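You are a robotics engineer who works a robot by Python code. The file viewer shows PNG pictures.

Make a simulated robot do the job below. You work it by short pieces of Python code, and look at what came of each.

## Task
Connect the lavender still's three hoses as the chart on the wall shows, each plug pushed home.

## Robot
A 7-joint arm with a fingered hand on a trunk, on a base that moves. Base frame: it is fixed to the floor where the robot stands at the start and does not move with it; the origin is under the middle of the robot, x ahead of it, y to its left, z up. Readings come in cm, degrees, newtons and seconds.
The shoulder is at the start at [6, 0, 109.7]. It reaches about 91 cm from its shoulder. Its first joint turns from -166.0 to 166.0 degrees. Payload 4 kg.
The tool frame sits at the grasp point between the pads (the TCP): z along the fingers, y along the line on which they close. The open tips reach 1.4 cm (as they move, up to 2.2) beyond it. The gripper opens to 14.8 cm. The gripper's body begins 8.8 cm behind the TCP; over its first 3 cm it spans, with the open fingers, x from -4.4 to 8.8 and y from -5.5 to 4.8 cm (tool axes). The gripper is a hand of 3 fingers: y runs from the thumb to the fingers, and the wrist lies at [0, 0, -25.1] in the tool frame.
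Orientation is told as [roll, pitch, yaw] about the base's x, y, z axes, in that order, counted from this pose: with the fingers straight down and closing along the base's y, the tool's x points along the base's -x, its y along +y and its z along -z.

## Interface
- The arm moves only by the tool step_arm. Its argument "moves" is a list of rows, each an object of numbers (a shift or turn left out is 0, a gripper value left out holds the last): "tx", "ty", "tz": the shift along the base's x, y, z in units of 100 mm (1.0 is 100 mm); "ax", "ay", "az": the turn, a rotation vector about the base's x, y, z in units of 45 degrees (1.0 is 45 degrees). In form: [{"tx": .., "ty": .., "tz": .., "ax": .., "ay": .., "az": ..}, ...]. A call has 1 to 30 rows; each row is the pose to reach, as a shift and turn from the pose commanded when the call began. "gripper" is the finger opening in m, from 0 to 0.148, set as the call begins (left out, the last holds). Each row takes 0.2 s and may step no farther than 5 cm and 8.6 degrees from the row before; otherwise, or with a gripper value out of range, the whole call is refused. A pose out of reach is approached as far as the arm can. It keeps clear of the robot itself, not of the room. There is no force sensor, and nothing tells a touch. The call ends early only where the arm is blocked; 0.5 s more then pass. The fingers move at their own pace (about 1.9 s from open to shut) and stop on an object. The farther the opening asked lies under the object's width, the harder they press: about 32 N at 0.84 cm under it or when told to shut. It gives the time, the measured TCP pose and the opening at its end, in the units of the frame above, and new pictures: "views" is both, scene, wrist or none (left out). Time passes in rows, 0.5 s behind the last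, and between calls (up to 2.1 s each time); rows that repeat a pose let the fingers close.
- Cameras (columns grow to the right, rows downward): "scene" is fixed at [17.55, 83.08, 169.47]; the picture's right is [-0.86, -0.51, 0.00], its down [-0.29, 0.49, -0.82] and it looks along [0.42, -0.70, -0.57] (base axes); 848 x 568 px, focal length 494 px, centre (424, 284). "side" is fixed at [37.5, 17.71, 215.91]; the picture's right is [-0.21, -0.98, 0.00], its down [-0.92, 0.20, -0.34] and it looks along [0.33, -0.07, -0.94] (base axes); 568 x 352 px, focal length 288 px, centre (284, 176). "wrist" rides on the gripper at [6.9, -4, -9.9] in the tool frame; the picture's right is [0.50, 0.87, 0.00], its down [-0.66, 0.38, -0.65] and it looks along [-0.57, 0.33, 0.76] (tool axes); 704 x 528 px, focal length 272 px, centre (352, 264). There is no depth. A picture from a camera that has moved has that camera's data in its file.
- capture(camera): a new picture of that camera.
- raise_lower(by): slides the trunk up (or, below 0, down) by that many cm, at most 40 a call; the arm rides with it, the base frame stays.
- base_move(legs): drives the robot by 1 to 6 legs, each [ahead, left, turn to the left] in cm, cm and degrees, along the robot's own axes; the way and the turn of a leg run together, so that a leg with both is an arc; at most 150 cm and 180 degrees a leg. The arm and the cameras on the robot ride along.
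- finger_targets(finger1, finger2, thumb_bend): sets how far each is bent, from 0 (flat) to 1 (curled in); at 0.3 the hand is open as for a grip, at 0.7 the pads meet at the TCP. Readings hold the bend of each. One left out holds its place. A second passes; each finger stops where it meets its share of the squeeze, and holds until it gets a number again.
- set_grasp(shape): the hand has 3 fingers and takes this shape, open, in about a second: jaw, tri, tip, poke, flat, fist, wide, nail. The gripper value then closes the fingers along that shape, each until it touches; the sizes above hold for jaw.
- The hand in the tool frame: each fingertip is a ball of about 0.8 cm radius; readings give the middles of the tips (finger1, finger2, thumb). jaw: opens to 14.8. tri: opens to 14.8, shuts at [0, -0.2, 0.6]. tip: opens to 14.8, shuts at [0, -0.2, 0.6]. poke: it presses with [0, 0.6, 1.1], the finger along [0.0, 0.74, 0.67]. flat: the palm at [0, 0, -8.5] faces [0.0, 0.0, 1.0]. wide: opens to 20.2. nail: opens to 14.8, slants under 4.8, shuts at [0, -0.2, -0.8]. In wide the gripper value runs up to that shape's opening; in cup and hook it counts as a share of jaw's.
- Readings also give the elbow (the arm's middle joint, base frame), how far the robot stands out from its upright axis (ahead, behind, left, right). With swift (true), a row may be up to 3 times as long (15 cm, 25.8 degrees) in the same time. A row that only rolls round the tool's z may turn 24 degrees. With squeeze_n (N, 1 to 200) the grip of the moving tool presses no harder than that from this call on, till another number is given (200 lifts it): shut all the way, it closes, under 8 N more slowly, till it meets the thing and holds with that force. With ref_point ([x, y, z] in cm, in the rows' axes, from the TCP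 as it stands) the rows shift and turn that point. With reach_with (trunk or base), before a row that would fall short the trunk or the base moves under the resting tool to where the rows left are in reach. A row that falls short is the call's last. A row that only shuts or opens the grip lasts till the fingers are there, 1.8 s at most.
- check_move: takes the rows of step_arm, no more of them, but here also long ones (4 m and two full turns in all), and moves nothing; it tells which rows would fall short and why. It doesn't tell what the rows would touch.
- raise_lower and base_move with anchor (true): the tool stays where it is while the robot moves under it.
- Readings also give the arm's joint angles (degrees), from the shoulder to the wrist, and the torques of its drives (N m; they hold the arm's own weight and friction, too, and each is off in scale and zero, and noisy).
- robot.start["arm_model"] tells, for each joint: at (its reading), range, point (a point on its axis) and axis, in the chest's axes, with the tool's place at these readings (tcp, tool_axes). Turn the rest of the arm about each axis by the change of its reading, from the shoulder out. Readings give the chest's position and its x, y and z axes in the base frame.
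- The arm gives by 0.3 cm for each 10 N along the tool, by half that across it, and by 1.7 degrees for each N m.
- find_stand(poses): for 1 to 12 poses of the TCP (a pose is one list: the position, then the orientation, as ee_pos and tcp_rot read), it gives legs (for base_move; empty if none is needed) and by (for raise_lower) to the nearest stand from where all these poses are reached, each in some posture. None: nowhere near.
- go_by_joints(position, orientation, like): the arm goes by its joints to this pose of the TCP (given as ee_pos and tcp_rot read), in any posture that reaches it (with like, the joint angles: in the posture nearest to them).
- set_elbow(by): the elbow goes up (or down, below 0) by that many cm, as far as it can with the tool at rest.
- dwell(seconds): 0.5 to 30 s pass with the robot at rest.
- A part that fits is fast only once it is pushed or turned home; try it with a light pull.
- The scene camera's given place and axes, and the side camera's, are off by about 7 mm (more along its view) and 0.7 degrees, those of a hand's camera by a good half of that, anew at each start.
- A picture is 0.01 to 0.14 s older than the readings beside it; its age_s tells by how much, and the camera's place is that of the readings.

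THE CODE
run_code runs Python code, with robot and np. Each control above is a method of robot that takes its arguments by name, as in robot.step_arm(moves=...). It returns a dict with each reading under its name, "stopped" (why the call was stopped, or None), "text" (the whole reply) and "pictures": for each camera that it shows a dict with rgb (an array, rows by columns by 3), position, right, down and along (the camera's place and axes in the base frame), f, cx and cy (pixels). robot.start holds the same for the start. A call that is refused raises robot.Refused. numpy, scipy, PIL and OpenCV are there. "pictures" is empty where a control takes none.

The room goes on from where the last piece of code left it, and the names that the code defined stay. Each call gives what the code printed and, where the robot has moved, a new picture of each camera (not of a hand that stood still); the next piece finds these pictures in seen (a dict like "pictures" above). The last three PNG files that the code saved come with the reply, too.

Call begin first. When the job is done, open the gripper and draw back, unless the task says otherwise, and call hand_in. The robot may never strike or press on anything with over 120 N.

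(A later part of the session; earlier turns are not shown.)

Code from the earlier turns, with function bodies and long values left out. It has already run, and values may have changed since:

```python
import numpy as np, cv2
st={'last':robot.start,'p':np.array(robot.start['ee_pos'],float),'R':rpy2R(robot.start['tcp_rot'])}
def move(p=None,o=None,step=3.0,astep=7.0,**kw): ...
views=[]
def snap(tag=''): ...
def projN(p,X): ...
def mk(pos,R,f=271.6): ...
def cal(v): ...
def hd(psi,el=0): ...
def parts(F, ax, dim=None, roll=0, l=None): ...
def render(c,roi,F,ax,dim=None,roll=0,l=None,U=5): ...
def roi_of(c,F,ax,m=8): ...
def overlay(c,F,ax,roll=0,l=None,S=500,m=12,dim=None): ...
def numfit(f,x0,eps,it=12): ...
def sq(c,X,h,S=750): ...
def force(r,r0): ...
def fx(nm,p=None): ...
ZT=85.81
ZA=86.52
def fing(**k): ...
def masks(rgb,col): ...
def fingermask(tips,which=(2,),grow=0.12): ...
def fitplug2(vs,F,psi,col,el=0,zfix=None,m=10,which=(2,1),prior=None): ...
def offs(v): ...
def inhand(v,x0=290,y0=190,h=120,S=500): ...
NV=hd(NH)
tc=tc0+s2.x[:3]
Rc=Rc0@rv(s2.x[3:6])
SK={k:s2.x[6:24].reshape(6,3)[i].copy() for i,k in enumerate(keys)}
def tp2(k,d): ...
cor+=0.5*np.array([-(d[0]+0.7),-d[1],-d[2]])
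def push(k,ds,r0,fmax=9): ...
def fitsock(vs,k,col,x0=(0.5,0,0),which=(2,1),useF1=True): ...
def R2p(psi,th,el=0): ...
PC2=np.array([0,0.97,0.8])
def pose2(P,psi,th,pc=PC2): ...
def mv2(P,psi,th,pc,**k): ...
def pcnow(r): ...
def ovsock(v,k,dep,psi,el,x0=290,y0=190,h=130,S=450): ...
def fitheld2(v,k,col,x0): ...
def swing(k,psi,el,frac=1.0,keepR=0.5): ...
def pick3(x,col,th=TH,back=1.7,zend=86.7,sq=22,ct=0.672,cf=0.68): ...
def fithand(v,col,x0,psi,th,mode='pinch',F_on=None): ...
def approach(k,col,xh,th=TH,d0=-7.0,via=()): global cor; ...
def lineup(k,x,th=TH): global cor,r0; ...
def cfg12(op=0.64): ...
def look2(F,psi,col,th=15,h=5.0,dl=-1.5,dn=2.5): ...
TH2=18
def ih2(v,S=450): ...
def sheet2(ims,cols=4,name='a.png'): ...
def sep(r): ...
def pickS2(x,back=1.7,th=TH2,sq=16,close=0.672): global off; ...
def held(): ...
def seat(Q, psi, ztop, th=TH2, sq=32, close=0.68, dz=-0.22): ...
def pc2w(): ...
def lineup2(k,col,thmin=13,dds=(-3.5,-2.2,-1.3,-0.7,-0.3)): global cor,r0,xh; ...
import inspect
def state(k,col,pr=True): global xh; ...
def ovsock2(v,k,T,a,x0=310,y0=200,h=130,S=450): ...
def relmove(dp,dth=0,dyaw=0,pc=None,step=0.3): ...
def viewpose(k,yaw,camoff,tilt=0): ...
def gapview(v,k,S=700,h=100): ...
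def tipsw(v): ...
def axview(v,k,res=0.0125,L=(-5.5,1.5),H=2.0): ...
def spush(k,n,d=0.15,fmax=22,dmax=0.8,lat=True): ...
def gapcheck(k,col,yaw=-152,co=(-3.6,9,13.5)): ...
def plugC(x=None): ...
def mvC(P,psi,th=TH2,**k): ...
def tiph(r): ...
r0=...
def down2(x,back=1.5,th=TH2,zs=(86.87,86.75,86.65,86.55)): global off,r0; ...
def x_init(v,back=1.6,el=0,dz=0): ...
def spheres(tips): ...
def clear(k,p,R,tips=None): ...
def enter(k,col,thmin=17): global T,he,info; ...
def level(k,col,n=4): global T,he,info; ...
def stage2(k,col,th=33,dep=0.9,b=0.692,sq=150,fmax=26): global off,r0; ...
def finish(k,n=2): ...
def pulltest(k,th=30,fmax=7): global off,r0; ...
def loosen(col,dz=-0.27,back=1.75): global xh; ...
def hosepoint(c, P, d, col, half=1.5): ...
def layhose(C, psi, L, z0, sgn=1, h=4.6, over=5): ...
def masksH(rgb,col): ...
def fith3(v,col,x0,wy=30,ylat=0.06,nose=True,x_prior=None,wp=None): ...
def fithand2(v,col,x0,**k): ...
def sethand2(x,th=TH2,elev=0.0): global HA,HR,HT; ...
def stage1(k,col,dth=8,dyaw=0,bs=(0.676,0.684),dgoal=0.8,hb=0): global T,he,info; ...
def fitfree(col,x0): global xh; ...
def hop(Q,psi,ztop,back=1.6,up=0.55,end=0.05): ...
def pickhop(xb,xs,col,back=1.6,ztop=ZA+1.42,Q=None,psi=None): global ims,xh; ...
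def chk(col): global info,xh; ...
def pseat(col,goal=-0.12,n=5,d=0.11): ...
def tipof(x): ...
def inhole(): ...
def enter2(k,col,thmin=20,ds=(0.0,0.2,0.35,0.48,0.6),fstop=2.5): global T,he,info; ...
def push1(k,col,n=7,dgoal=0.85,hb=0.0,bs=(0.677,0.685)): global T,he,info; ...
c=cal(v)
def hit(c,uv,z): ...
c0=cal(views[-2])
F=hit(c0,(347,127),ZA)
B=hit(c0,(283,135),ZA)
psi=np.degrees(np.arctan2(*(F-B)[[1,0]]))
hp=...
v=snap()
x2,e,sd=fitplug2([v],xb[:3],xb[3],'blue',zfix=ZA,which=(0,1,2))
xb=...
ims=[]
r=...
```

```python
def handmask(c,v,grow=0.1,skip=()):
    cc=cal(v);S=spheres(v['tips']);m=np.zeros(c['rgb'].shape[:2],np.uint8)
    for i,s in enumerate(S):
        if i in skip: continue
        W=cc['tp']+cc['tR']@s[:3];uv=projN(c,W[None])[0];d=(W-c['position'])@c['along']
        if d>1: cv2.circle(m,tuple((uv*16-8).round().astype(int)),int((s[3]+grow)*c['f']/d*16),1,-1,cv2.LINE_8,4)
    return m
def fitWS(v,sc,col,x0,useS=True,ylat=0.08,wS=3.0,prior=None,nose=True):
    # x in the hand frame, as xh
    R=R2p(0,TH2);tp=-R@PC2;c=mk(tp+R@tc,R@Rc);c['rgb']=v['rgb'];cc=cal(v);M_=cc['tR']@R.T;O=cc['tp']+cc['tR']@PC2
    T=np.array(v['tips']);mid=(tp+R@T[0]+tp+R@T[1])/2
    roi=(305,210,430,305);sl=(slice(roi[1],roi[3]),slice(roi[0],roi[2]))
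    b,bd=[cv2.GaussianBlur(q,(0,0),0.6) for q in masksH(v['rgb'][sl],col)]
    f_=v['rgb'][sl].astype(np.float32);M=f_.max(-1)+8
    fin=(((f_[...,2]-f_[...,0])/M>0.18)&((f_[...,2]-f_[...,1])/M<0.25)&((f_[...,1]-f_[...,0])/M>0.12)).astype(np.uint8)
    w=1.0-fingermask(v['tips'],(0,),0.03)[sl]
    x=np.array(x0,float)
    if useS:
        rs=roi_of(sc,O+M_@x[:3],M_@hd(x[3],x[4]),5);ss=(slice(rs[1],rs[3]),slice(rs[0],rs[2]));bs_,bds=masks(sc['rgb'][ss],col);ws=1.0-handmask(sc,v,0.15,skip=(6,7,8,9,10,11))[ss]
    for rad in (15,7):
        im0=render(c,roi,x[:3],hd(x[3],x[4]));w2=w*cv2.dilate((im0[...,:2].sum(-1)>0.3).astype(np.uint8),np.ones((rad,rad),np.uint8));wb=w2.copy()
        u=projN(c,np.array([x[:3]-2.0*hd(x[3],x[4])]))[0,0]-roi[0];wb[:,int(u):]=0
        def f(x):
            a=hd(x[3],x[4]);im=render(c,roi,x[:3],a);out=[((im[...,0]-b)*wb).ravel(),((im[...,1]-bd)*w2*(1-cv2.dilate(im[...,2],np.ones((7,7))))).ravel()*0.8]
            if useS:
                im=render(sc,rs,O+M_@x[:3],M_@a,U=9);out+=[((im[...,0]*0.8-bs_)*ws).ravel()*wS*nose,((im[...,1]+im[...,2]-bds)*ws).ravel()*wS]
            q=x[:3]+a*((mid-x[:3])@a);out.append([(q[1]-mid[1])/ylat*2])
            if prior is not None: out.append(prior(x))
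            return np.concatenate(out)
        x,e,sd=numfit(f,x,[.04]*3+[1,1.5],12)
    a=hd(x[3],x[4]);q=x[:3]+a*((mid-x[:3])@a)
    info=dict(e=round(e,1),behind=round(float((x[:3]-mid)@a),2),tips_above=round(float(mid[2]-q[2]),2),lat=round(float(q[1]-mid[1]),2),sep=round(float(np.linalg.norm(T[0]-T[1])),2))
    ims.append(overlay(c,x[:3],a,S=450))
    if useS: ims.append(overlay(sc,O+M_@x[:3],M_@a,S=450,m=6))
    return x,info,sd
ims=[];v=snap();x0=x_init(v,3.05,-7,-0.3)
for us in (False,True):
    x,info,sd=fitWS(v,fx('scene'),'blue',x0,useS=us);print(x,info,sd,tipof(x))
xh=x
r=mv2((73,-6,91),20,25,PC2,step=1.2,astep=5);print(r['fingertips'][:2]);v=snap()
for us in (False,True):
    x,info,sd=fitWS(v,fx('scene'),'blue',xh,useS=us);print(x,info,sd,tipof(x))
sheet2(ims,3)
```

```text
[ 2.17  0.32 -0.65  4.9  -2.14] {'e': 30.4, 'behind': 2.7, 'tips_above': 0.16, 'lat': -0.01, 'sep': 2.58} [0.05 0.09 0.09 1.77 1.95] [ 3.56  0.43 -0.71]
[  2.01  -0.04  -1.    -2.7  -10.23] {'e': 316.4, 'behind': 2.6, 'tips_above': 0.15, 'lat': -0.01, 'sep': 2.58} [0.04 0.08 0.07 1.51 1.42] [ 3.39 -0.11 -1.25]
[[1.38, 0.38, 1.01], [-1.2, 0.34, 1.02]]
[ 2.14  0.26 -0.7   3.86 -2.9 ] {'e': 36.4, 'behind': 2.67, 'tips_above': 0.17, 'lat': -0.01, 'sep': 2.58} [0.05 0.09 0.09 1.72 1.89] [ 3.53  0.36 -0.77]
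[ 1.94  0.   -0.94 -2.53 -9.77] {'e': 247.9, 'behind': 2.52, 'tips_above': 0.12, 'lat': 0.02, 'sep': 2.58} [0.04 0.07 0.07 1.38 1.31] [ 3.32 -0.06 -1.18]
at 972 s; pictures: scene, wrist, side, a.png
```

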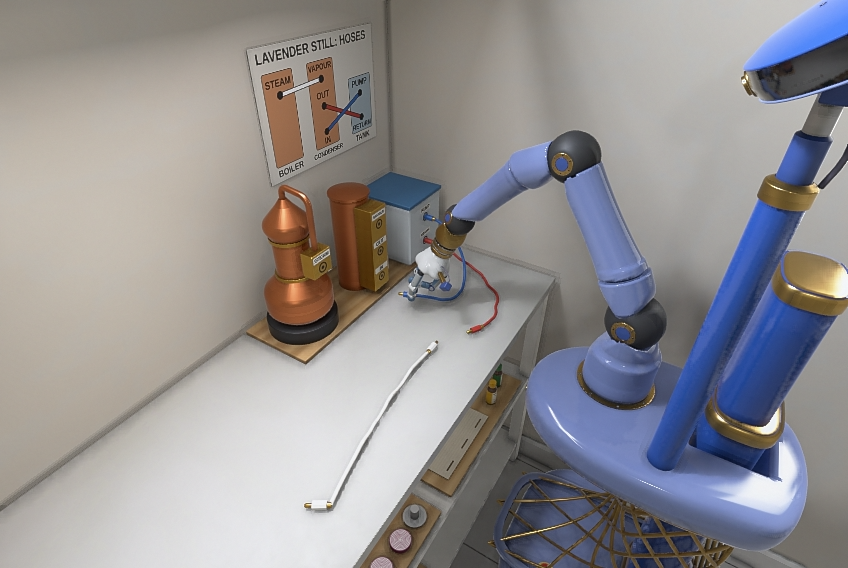

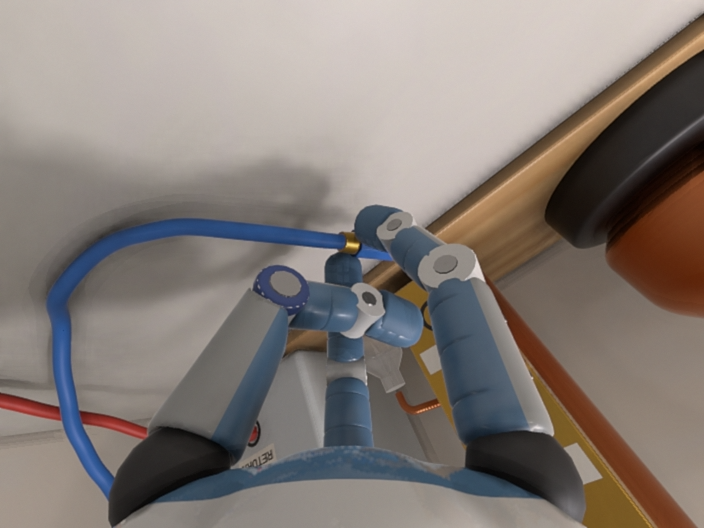

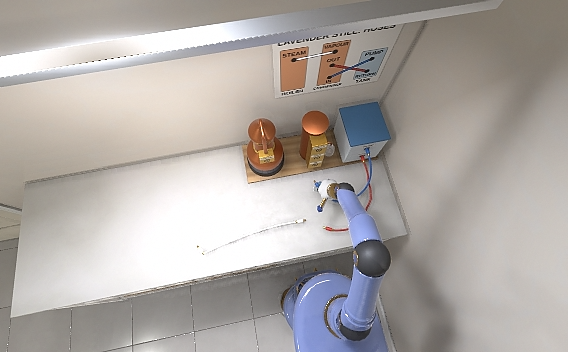

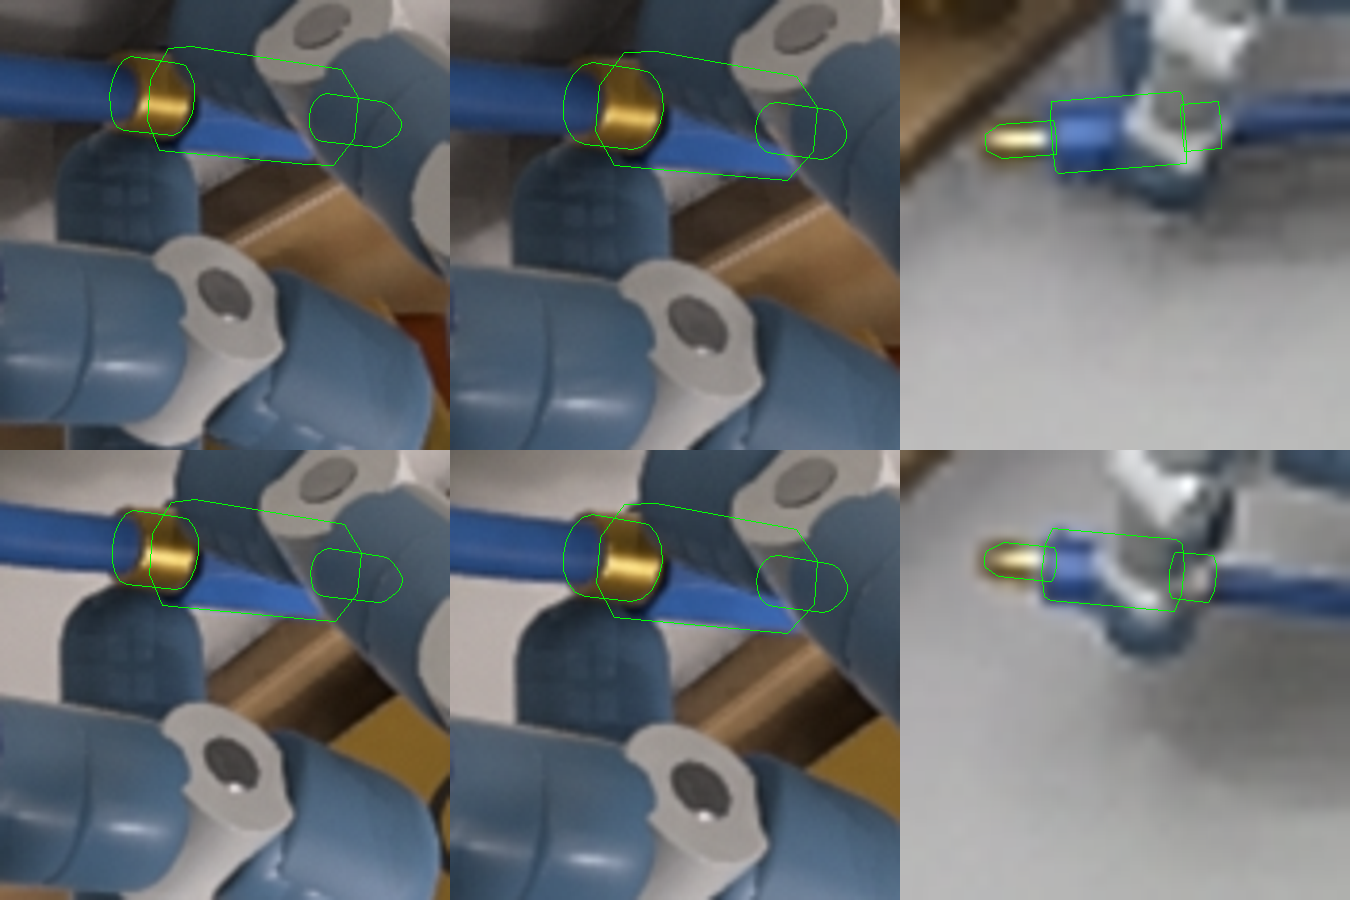

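```python
ims=[];xs_=[]
for P,psi in (((70,-4,91),55),((70,-4,91),75),((73,-6.3,92),-10)):
    r=mv2(P,psi,25,PC2,step=1.2,astep=5);print(r['fingertips'][:2]);v=snap()
    x,info,sd=fitWS(v,fx('scene'),'blue',xh,useS=True);print(psi,x,info,sd,tipof(x));xs_.append(x)
sheet2(ims,2)
```

```text
[[1.38, 0.38, 1.01], [-1.2, 0.34, 1.02]]
55 [  1.95  -0.02  -1.06  -2.47 -12.17] {'e': 460.5, 'behind': 2.55, 'tips_above': 0.13, 'lat': -0.0, 'sep': 2.58} [0.05 0.07 0.06 1.49 1.45] [ 3.32 -0.08 -1.35]
[[1.38, 0.38, 1.01], [-1.2, 0.34, 1.02]]
75 [ 2.04  0.04 -0.99 -0.71 -9.52] {'e': 440.0, 'behind': 2.61, 'tips_above': 0.16, 'lat': -0.02, 'sep': 2.58} [0.05 0.06 0.06 1.49 1.57] [ 3.42  0.02 -1.22]
[[1.38, 0.38, 1.01], [-1.2, 0.34, 1.02]]
-10 [ 2.09  0.32 -0.69  5.31 -2.16] {'e': 89.8, 'behind': 2.63, 'tips_above': 0.2, 'lat': -0.01, 'sep': 2.58} [0.05 0.09 0.09 1.83 1.98] [ 3.48  0.45 -0.75]
at 979 s; pictures: scene, wrist, side, a.png
```

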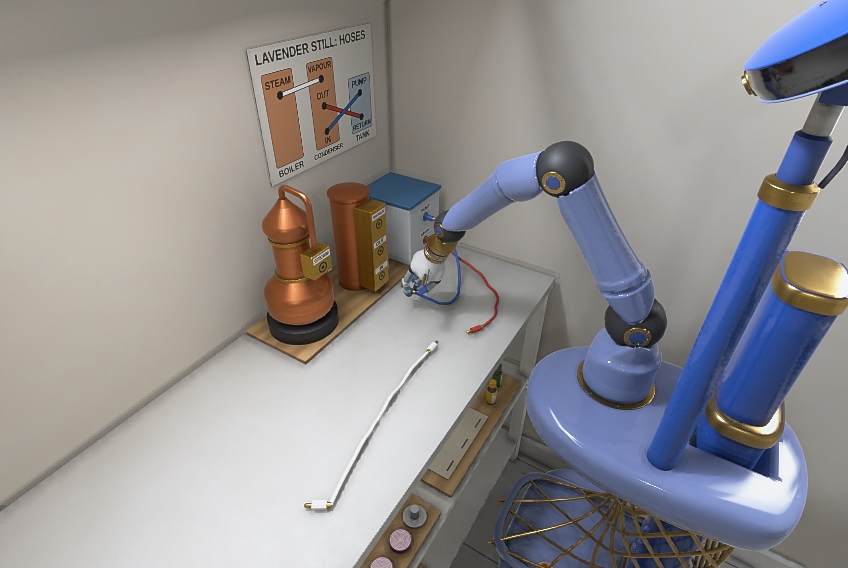

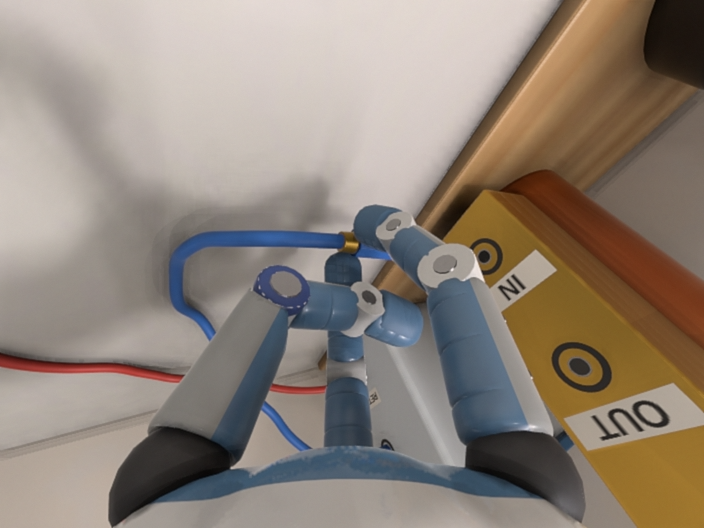

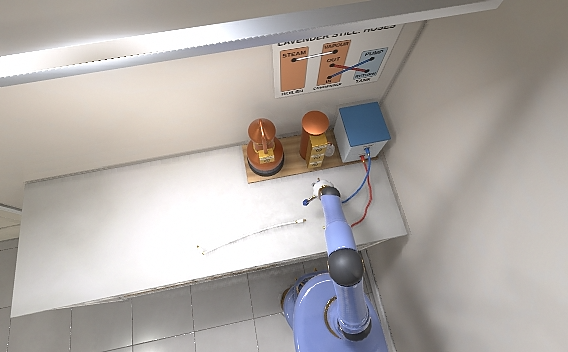

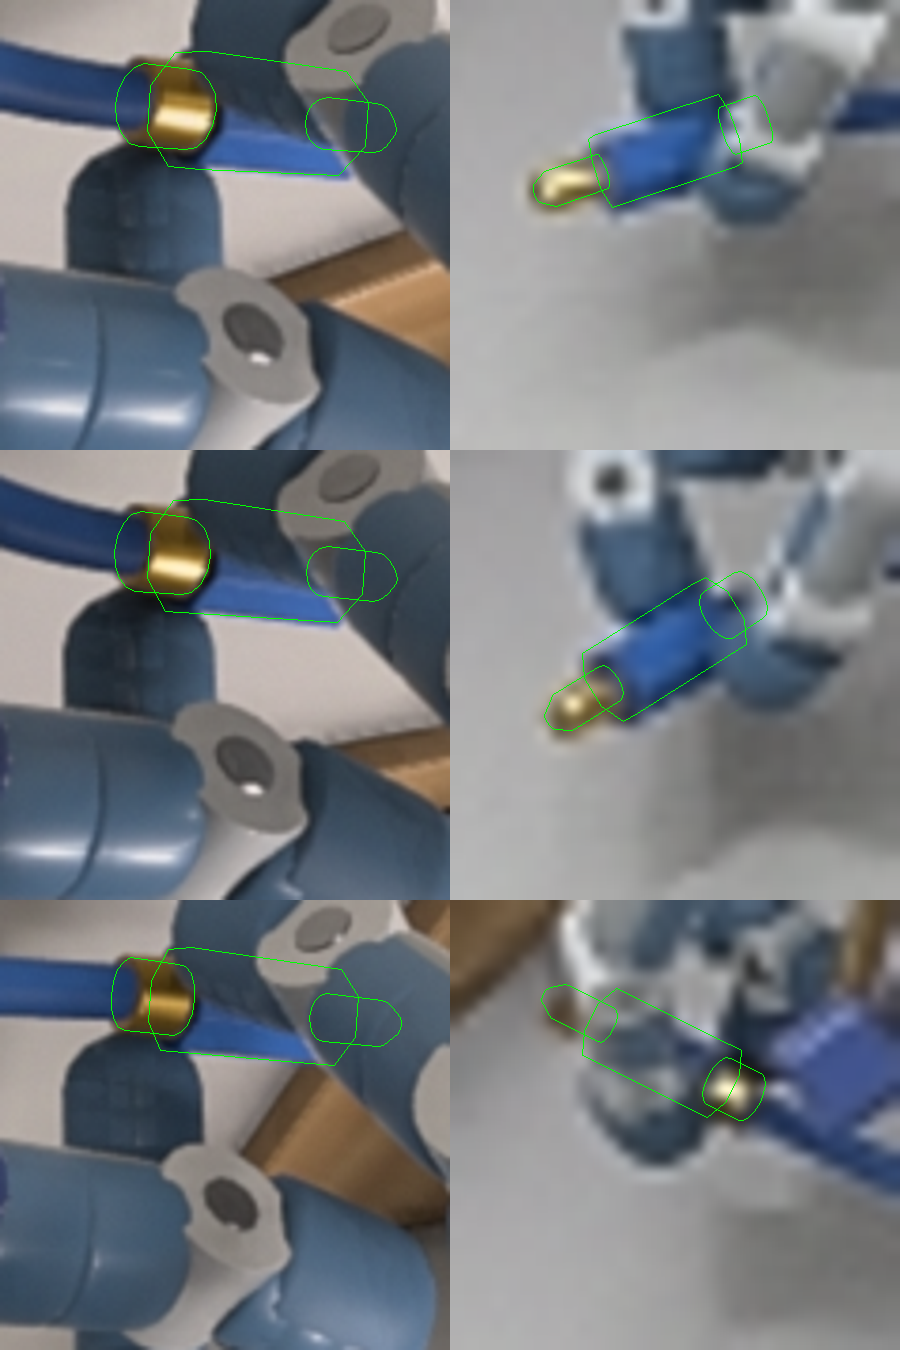

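```python
xh=np.array([2.017,0.024,-0.96,-1,-9.0]);dtip=np.zeros(3);sethand2(xh,elev=0);ims=[]
def blind_lineup(k,dds=(-3.0,-1.8,-1.0,-0.5)):
    global cor,r0
    cor=np.zeros(3);os_=[]
    for dd in dds:
        r=move(*tp2(k,dd),step=0.7,astep=3);v=snap();os_.append(offs(v));cor=-np.mean(os_[-3:],0);c=cal(v);print(dd,c['tp']+c['tR']@HT-SK[k])
    r0=r;return v
def bview(v,k,S=450):
    c=cal(v);T=c['tp']+c['tR']@HT;a=c['tR']@HA;return ovsock2(v,k,T,a,x0=310,y0=195,h=130,S=S)
def bpush(k,ds,fmax):
    for dd in ds:
        r=move(*tp2(k,dd),step=0.3);F=force(r,r0);v=snap();c=cal(v);T=c['tp']+c['tR']@HT-SK[k]
        print(round(dd,2),'tip(nominal)',T,'F',F,r['fingertips'][:2],sep(r));ims.append(bview(v,k));ims.append(sq(fx('scene'),SK[k]-NV*1.5,14,450))
        if np.linalg.norm(F)>fmax or r['stopped']: break
    return r
v=blind_lineup('IN');ims+=[bview(v,'IN'),sq(fx('scene'),SK['IN']-NV*1.5,14,450)]
r=bpush('IN',(-0.2,0.05,0.25),3.0)
sheet2(ims,4)
```

```text
-3.0 [-2.83  0.04 -0.02]
-1.8 [-1.88  0.16 -0.04]
-1.0 [-1.16  0.03 -0.04]
-0.5 [-0.51  0.02  0.04]
-0.2 tip(nominal) [-0.14 -0.02 -0.01] F [-0.67 -0.05  0.54] [[1.38, 0.38, 1.01], [-1.2, 0.34, 1.02]] 2.58
0.05 tip(nominal) [ 0.07 -0.03 -0.05] F [-0.22  0.02  0.63] [[1.38, 0.38, 1.01], [-1.2, 0.34, 1.02]] 2.58
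0.25 tip(nominal) [ 0.17 -0.02  0.09] F [0.71 0.13 0.95] [[1.42, 0.33, 0.94], [-1.35, 0.36, 1.07]] 2.77
at 985 s; pictures: scene, wrist, side, a.png
```

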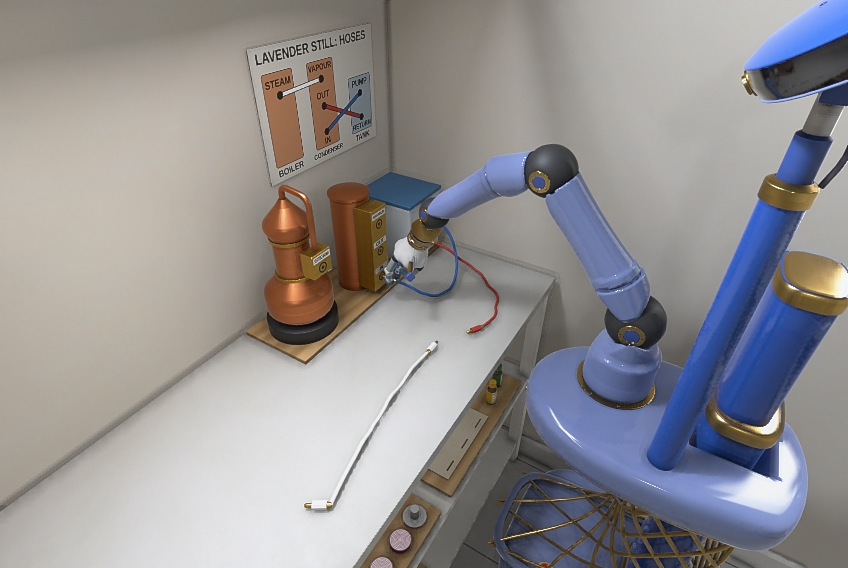

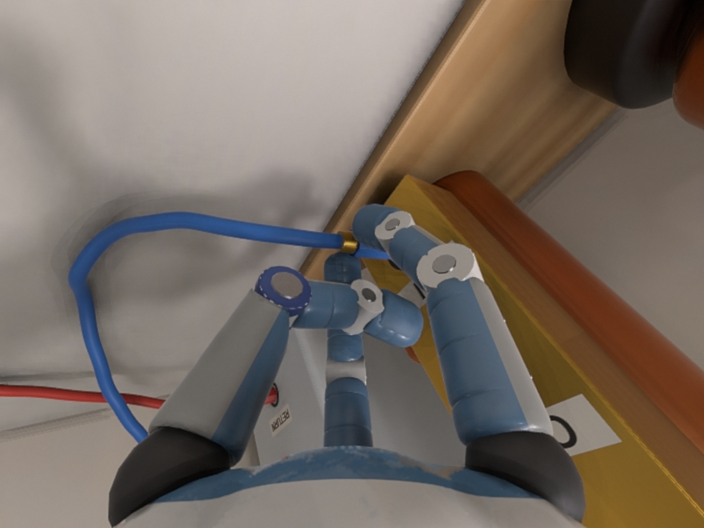

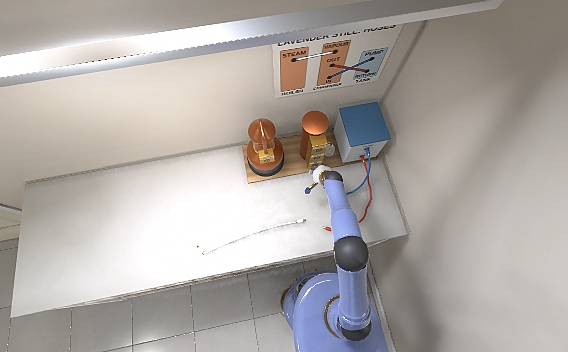

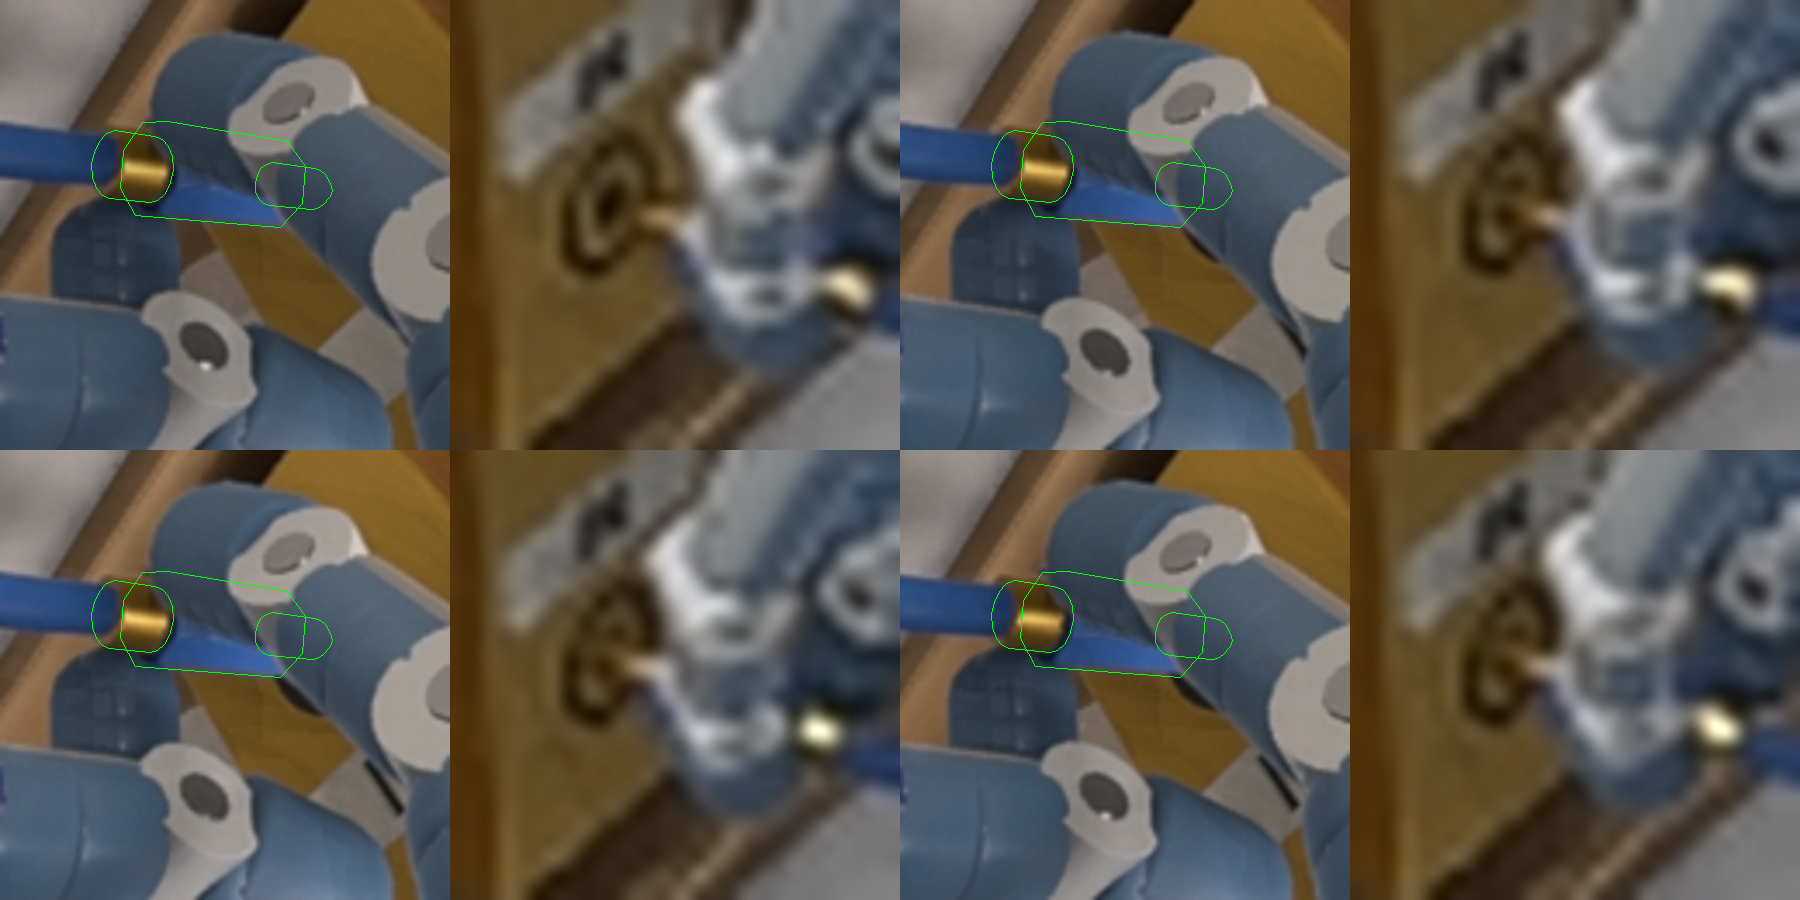

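```python
ims=[];r=bpush('IN',(0.42,0.6,0.78,0.96),10);sheet2(ims,4)
```

```text
0.42 tip(nominal) [0.33 0.04 0.  ] F [3.57 0.44 0.06] [[1.26, 0.15, 0.85], [-1.39, 0.17, 0.97]] 2.65
0.6 tip(nominal) [0.57 0.11 0.06] F [ 0.04 -0.08 -0.11] [[0.88, 0.25, 0.75], [-0.94, 0.26, 0.9]] 1.83
0.78 tip(nominal) [ 0.69  0.05 -0.01] F [-0.95 -0.04  0.85] [[0.88, 0.25, 0.75], [-0.84, 0.26, 0.81]] 1.72
0.96 tip(nominal) [0.93 0.02 0.04] F [-0.29  0.01 -0.06] [[0.88, 0.25, 0.75], [-0.84, 0.26, 0.81]] 1.72
at 988 s; pictures: scene, wrist, side, a.png
```

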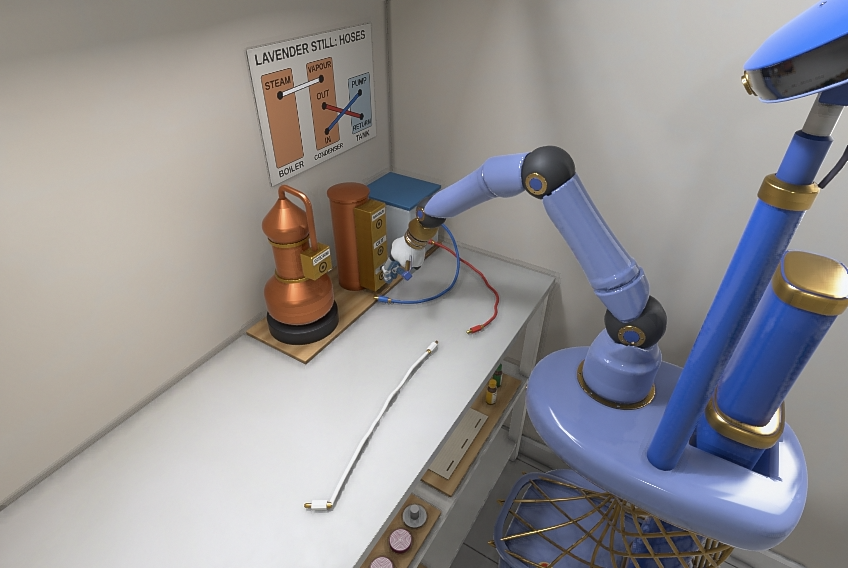

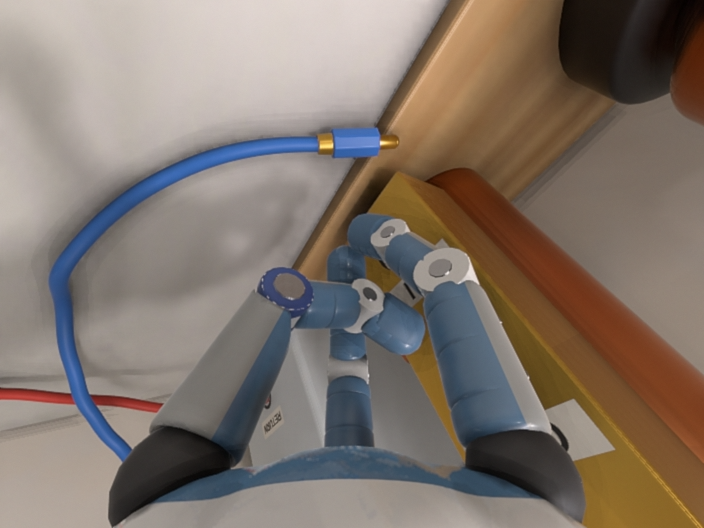

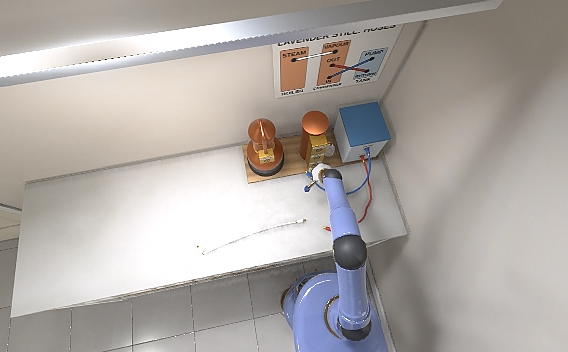

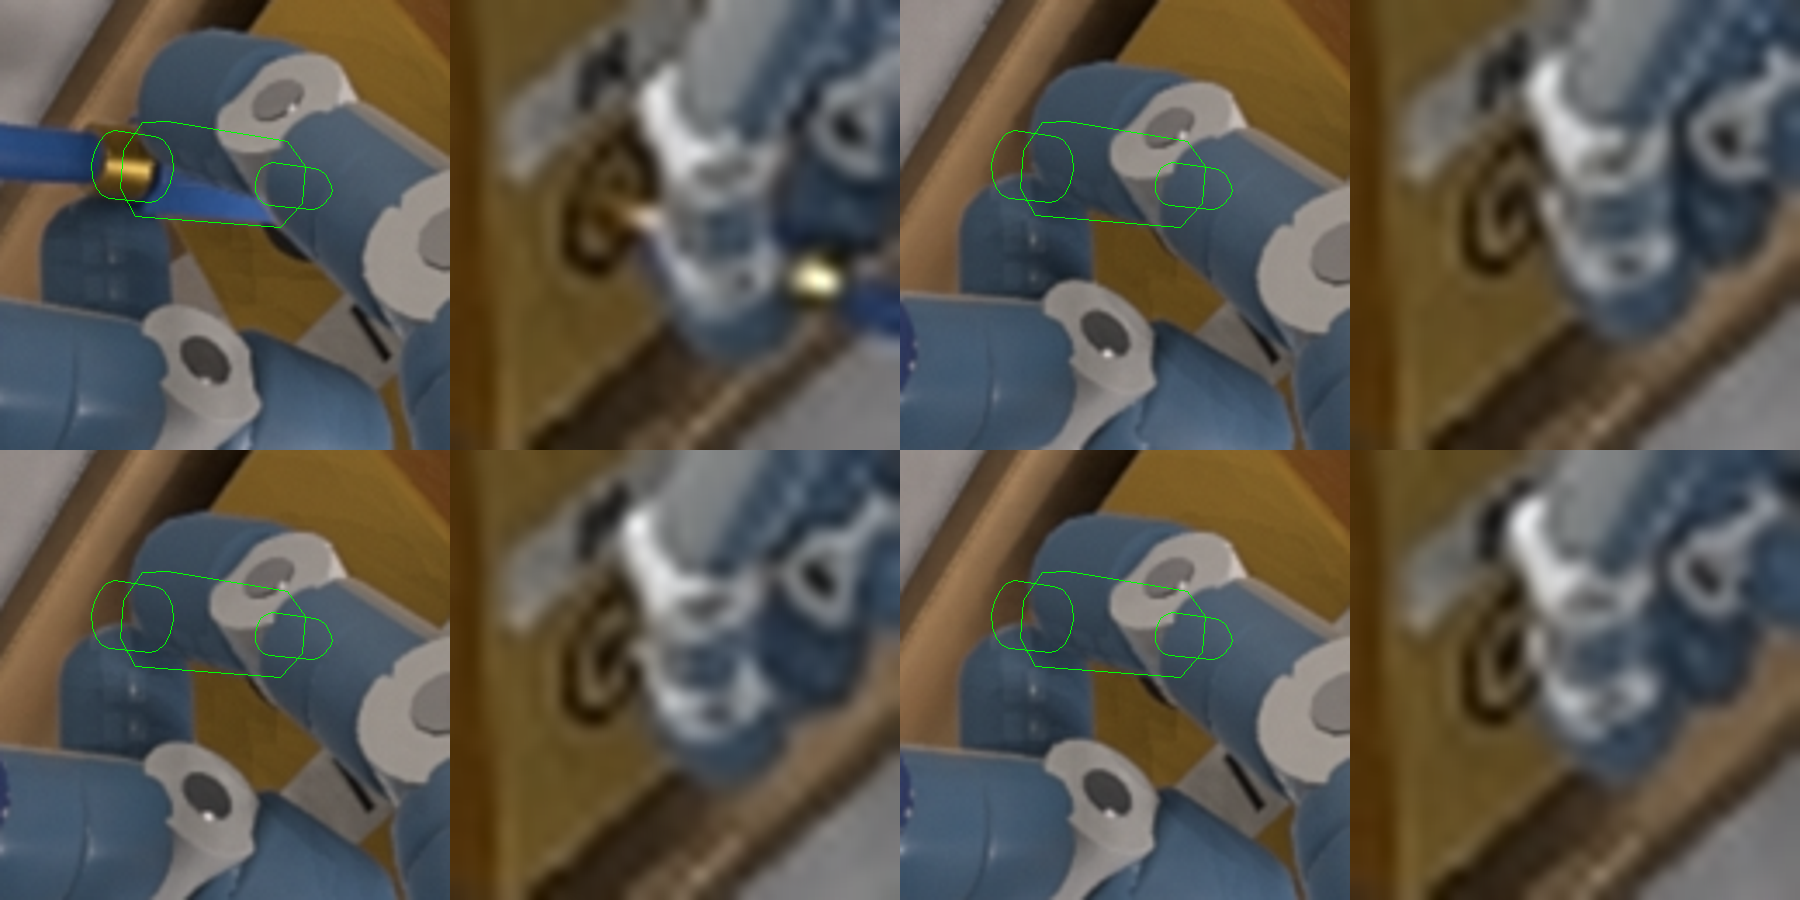

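```python
va=views[-1]
r=move(st['p']-NV*3+[0,0,0.3],step=1);r=fing(finger1=0.635,finger2=0.635,thumb_bend=0.96)
c0=cal(va);F=hit(c0,(379,142),ZT+1.5);B=hit(c0,(320,144),ZT+0.7);psi=np.degrees(np.arctan2(*(F-B)[[1,0]]));print(F,B,psi)
r=move(*pose2((76,-3,92),60,15),step=1.5);vb=snap()
r=move(*pose2((77,-5,91.5),10,15),step=1.5);vc=snap()
xb,e,sd=fitplug2([va,vb,vc],F,psi,'blue',el=15,zfix=None,which=(0,1,2));print(xb,e,sd)
sheet2([overlay(cal(q),xb[:3],hd(xb[3],xb[4]),S=600) for q in (va,vb,vc)],3)
```

```text
[82.12 -2.71 87.31] [79.07 -4.36 86.51] 28.49874189431253
[81.48 -2.63 87.91 26.58  9.83] 618.2328432714137 [0.03 0.02 0.04 0.45 0.74]
at 995 s; pictures: scene, wrist, side, a.png
```

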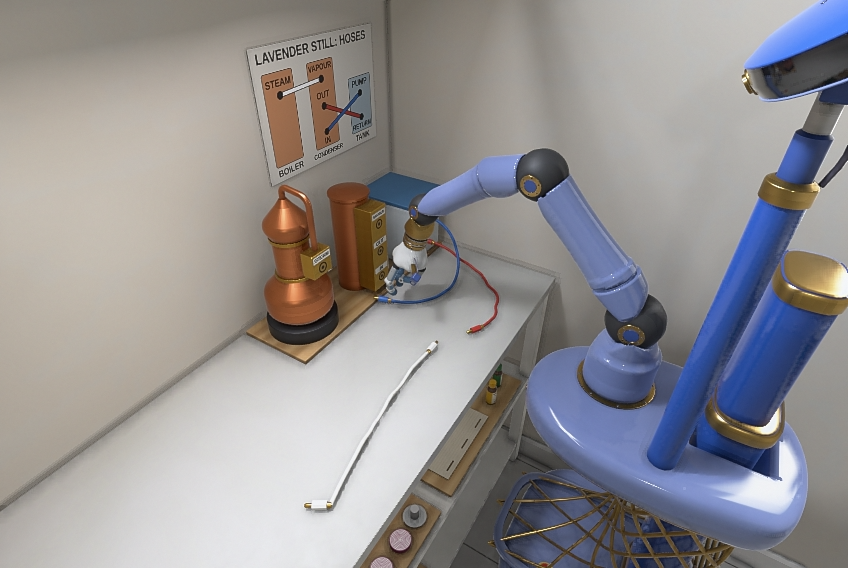

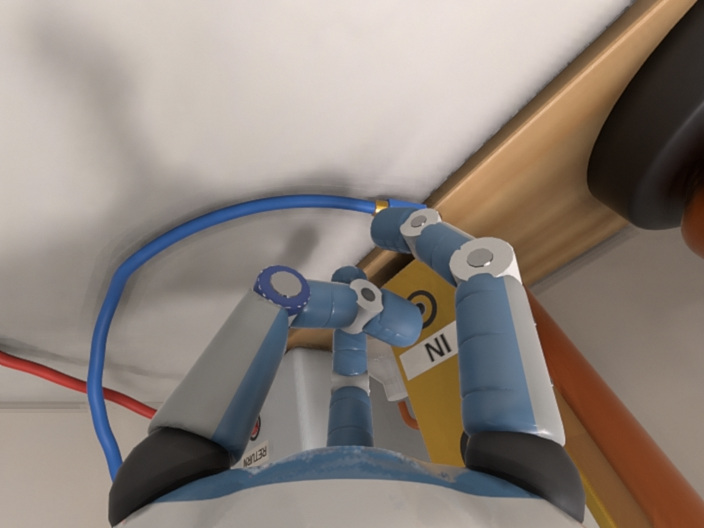

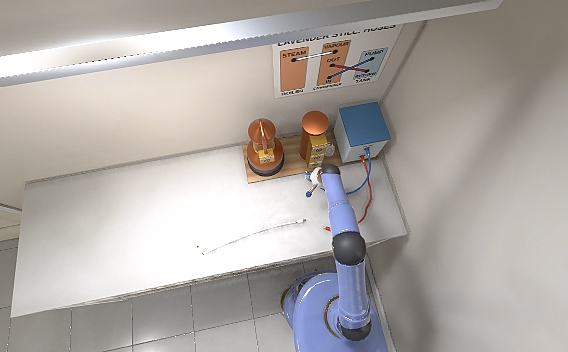

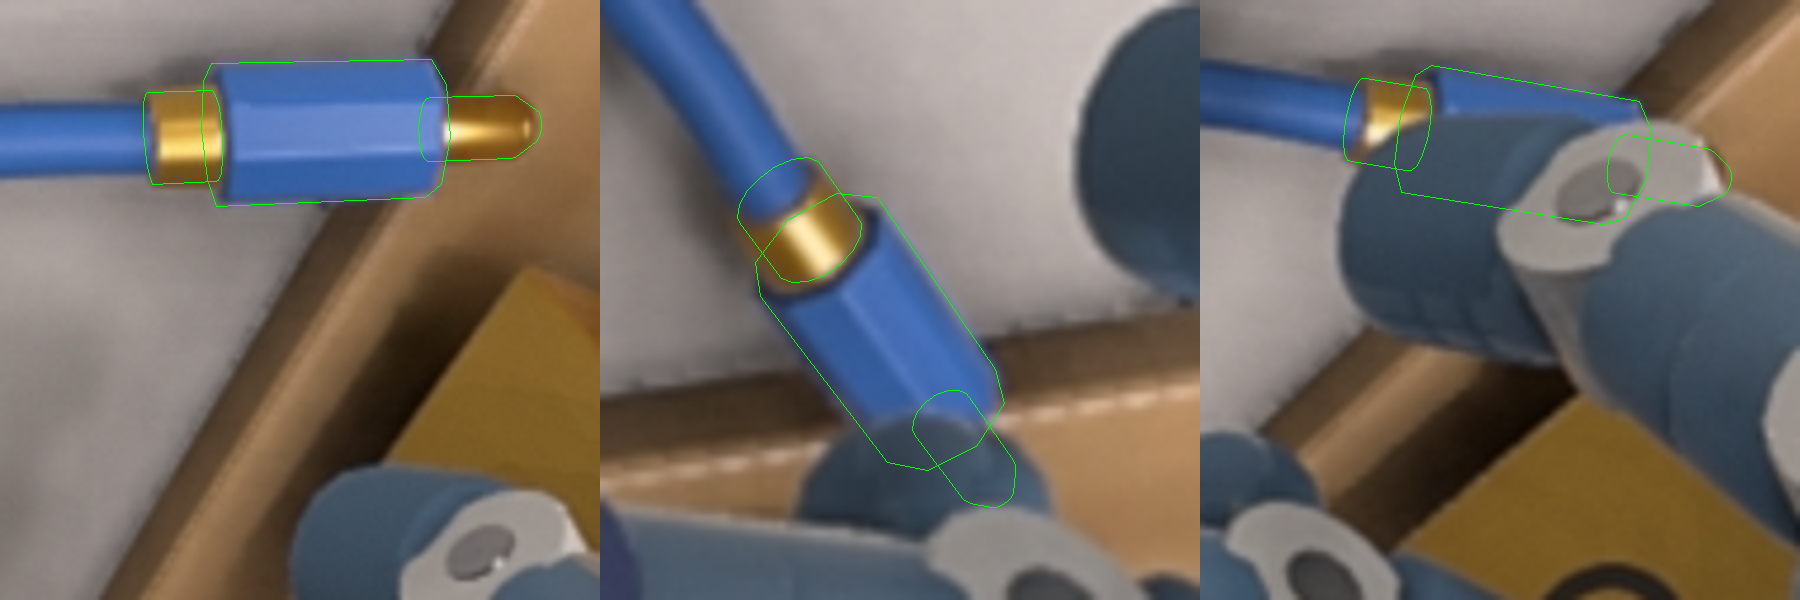

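```python
def fitplug3(vs,F,psi,col,el=0,m=10,prior=None):
    cs=[cal(v) for v in vs];x=np.r_[F,psi,el].astype(float)
    for rad in (19,7):
        rois=[roi_of(c,x[:3],hd(x[3],x[4]),m) for c in cs];D=[]
        for v,c,r in zip(vs,cs,rois):
            sl=(slice(r[1],r[3]),slice(r[0],r[2]));b,bd=[None if q is None else cv2.GaussianBlur(q,(0,0),0.6) for q in masksH(c['rgb'][sl],col)]
            im=render(c,r,x[:3],hd(x[3],x[4]));w=(1.0-fingermask(v['tips'],(0,1,2))[sl])*cv2.dilate((im[...,:2].sum(-1)>0.3).astype(np.uint8),np.ones((rad,rad),np.uint8))
            yy,xx=np.mgrid[sl];u=projN(c,np.array([x[:3]-2.0*hd(x[3],x[4]),x[:3]]));d=u[1]-u[0];wb=w*(((xx-u[0,0])*d[0]+(yy-u[0,1])*d[1])<0);D.append((b,bd,w,wb))
        def f(x):
            out=[]
            for c,r,(b,bd,w,wb) in zip(cs,rois,D):
                im=render(c,r,x[:3],hd(x[3],x[4]));out.append(((im[...,0]-b)*wb).ravel());out.append(((im[...,1]-bd)*w*(1-cv2.dilate(im[...,2],np.ones((7,7))))).ravel()*0.8)
            if prior is not None: out.append(prior(x))
            return np.concatenate(out)
        x,e,sd=numfit(f,x,[.04]*3+[1,1.5],15)
    return x,e,sd
r=move(*pose2((77.5,0.5,92),75,12),step=1.5);vd=snap()
r=move(*pose2((77.5,-7,91.5),5,22),step=1.5);ve=snap()
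xb,e,sd=fitplug3([va,vb,vd,ve],(82.0,-2.7,87.35),28,'blue',el=12);print(xb,e,sd)
sheet2([overlay(cal(q),xb[:3],hd(xb[3],xb[4]),S=500) for q in (va,vb,vd,ve)],2)
```

```text
[81.45 -2.66 87.85 25.84  6.53] 195.54368394762847 [0.02 0.02 0.04 0.48 0.75]
at 1000 s; pictures: scene, wrist, side, a.png
```

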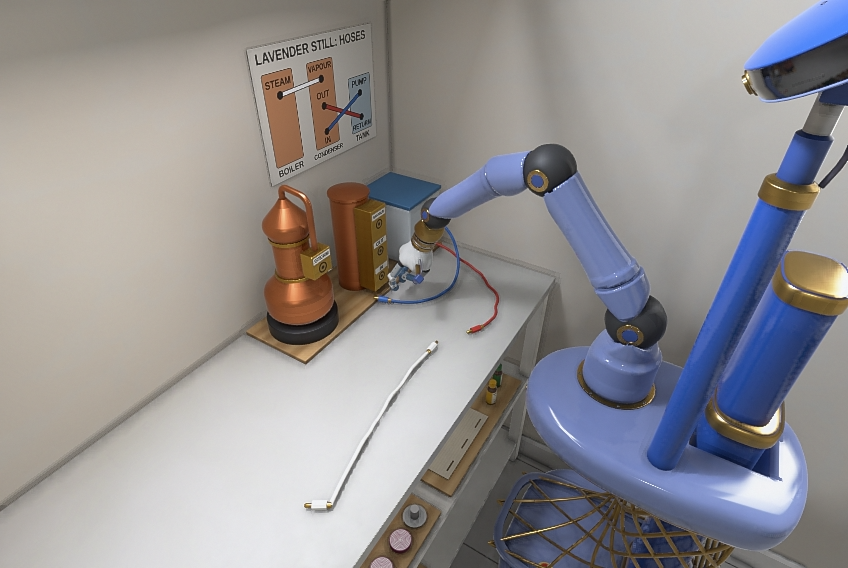

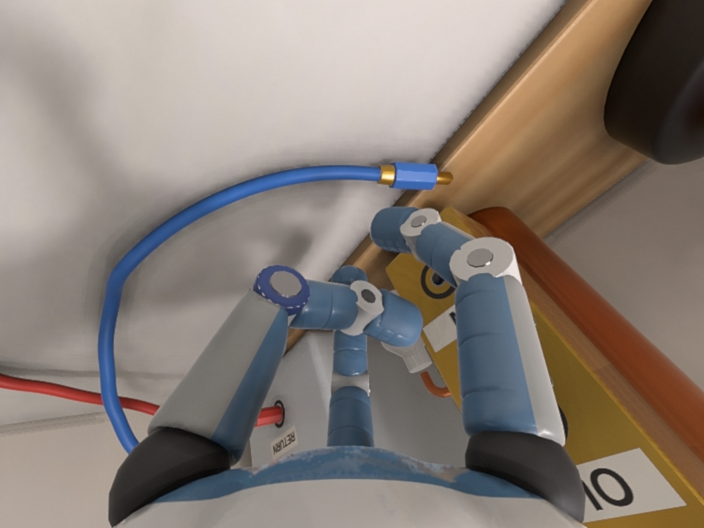

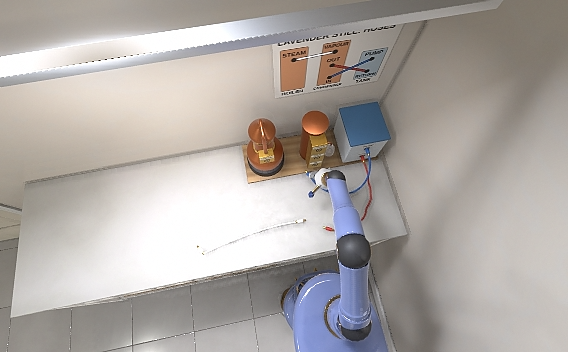

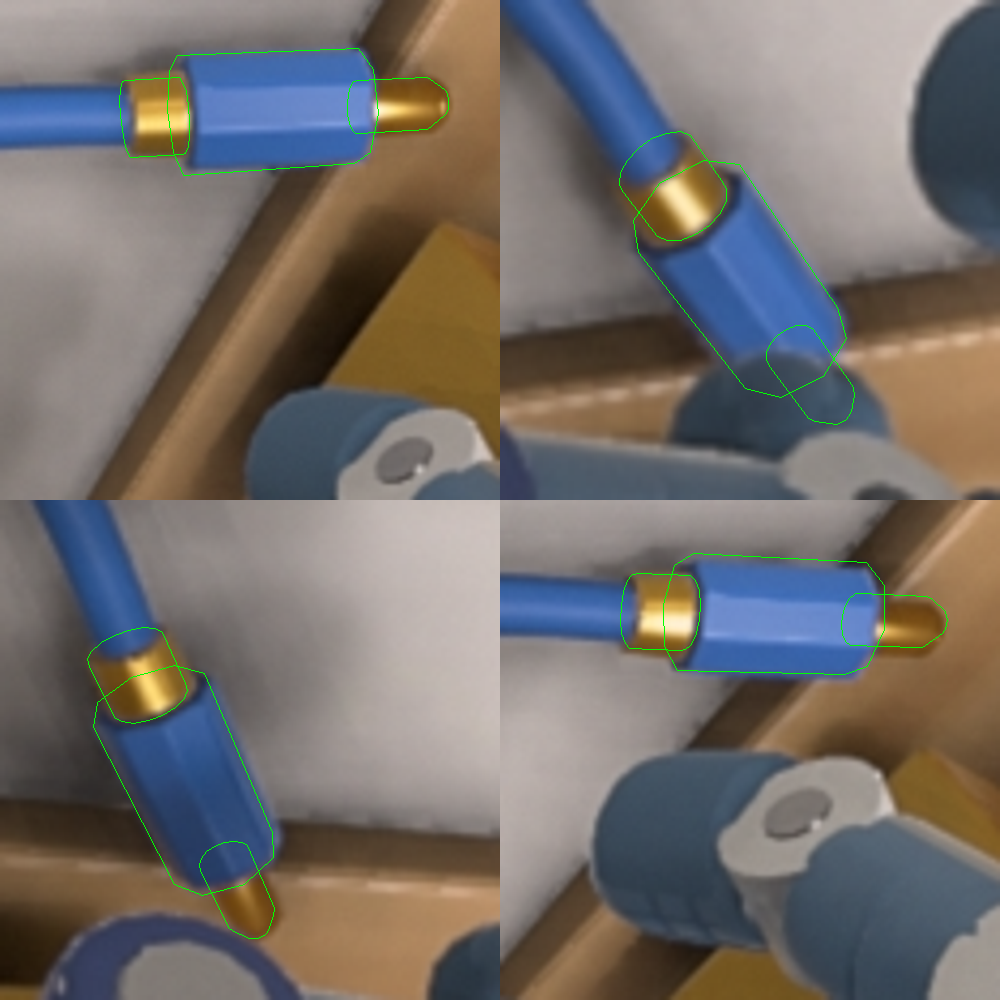

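```python
THP=30;a=hd(xb[3],xb[4]);P=xb[:3]-1.7*a;ims=[];FH=dict(wy=10,nose=False)
print(clear('IN',*pose2(P-[0,0,0.17],xb[3],THP)))
r=fing(finger1=0.64,finger2=0.64,thumb_bend=0.96)
r=move(*pose2(P+[0,0,2.4]-0.5*hd(xb[3]),xb[3],THP),step=1);r=move(*pose2(P+[0,0,1.6],xb[3],THP),step=0.6);off=offs(snap());print(off)
r0=mv2(P+[0,0,0.6],xb[3],THP,PC2,step=0.5);r=mv2(P-[0,0,0.15],xb[3],THP,PC2,step=0.4);print(force(r,r0),tiph(r))
xh=x_init(snap(),1.7,TH2-THP+xb[4],0.2);chk('blue')
robot.step_arm(moves=[{'tx':0}],squeeze_n=24)
for b in (0.656,0.663,0.669):
    r=fing(finger1=b,finger2=b);print(b,r['fingertips'][:2],r['bend'],force(r,r0),tiph(r));chk('blue')
sheet2(ims,2)
```

```text
{'face': (np.float64(0.39), 7)}
[ 0.03  0.1  -0.09]
[ 0.18  0.15 -0.23] [1.95 1.95]
[ 1.64 -0.04 -0.02 -2.57 -3.86] {'e': 79.6, 'behind': 1.75, 'tips_above': 0.06, 'lat': 0.02, 'yaw': -0.0, 'sep': 3.21}
0.656 [[1.49, 0.94, 0.56], [-1.58, 0.76, 0.61]] [0.65, 0.65, 0.97] [ 1.05  0.23 -1.2 ] [2.02 1.89]
[ 1.8  -0.09 -0.22 -1.67 -2.14] {'e': 77.4, 'behind': 2.0, 'tips_above': 0.31, 'lat': 0.01, 'yaw': -2.9, 'sep': 3.08}
0.663 [[1.28, 0.67, 0.51], [-1.31, 0.67, 0.54]] [0.66, 0.66, 0.95] [ 1.09  0.18 -0.93] [1.93 1.91]
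[ 1.62 -0.09 -0.17 -2.7  -2.59] {'e': 65.0, 'behind': 2.0, 'tips_above': 0.24, 'lat': 0.01, 'yaw': 0.2, 'sep': 2.59}
0.669 [[1.42, 0.72, 0.59], [-1.29, 0.8, 0.67]] [0.65, 0.65, 0.97] [ 1.04  0.31 -1.19] [1.89 1.87]
[ 1.7   0.03 -0.21 -1.48 -0.58] {'e': 69.8, 'behind': 1.95, 'tips_above': 0.29, 'lat': 0.02, 'yaw': 2.1, 'sep': 2.71}
at 1008 s; pictures: scene, wrist, side, a.png
```

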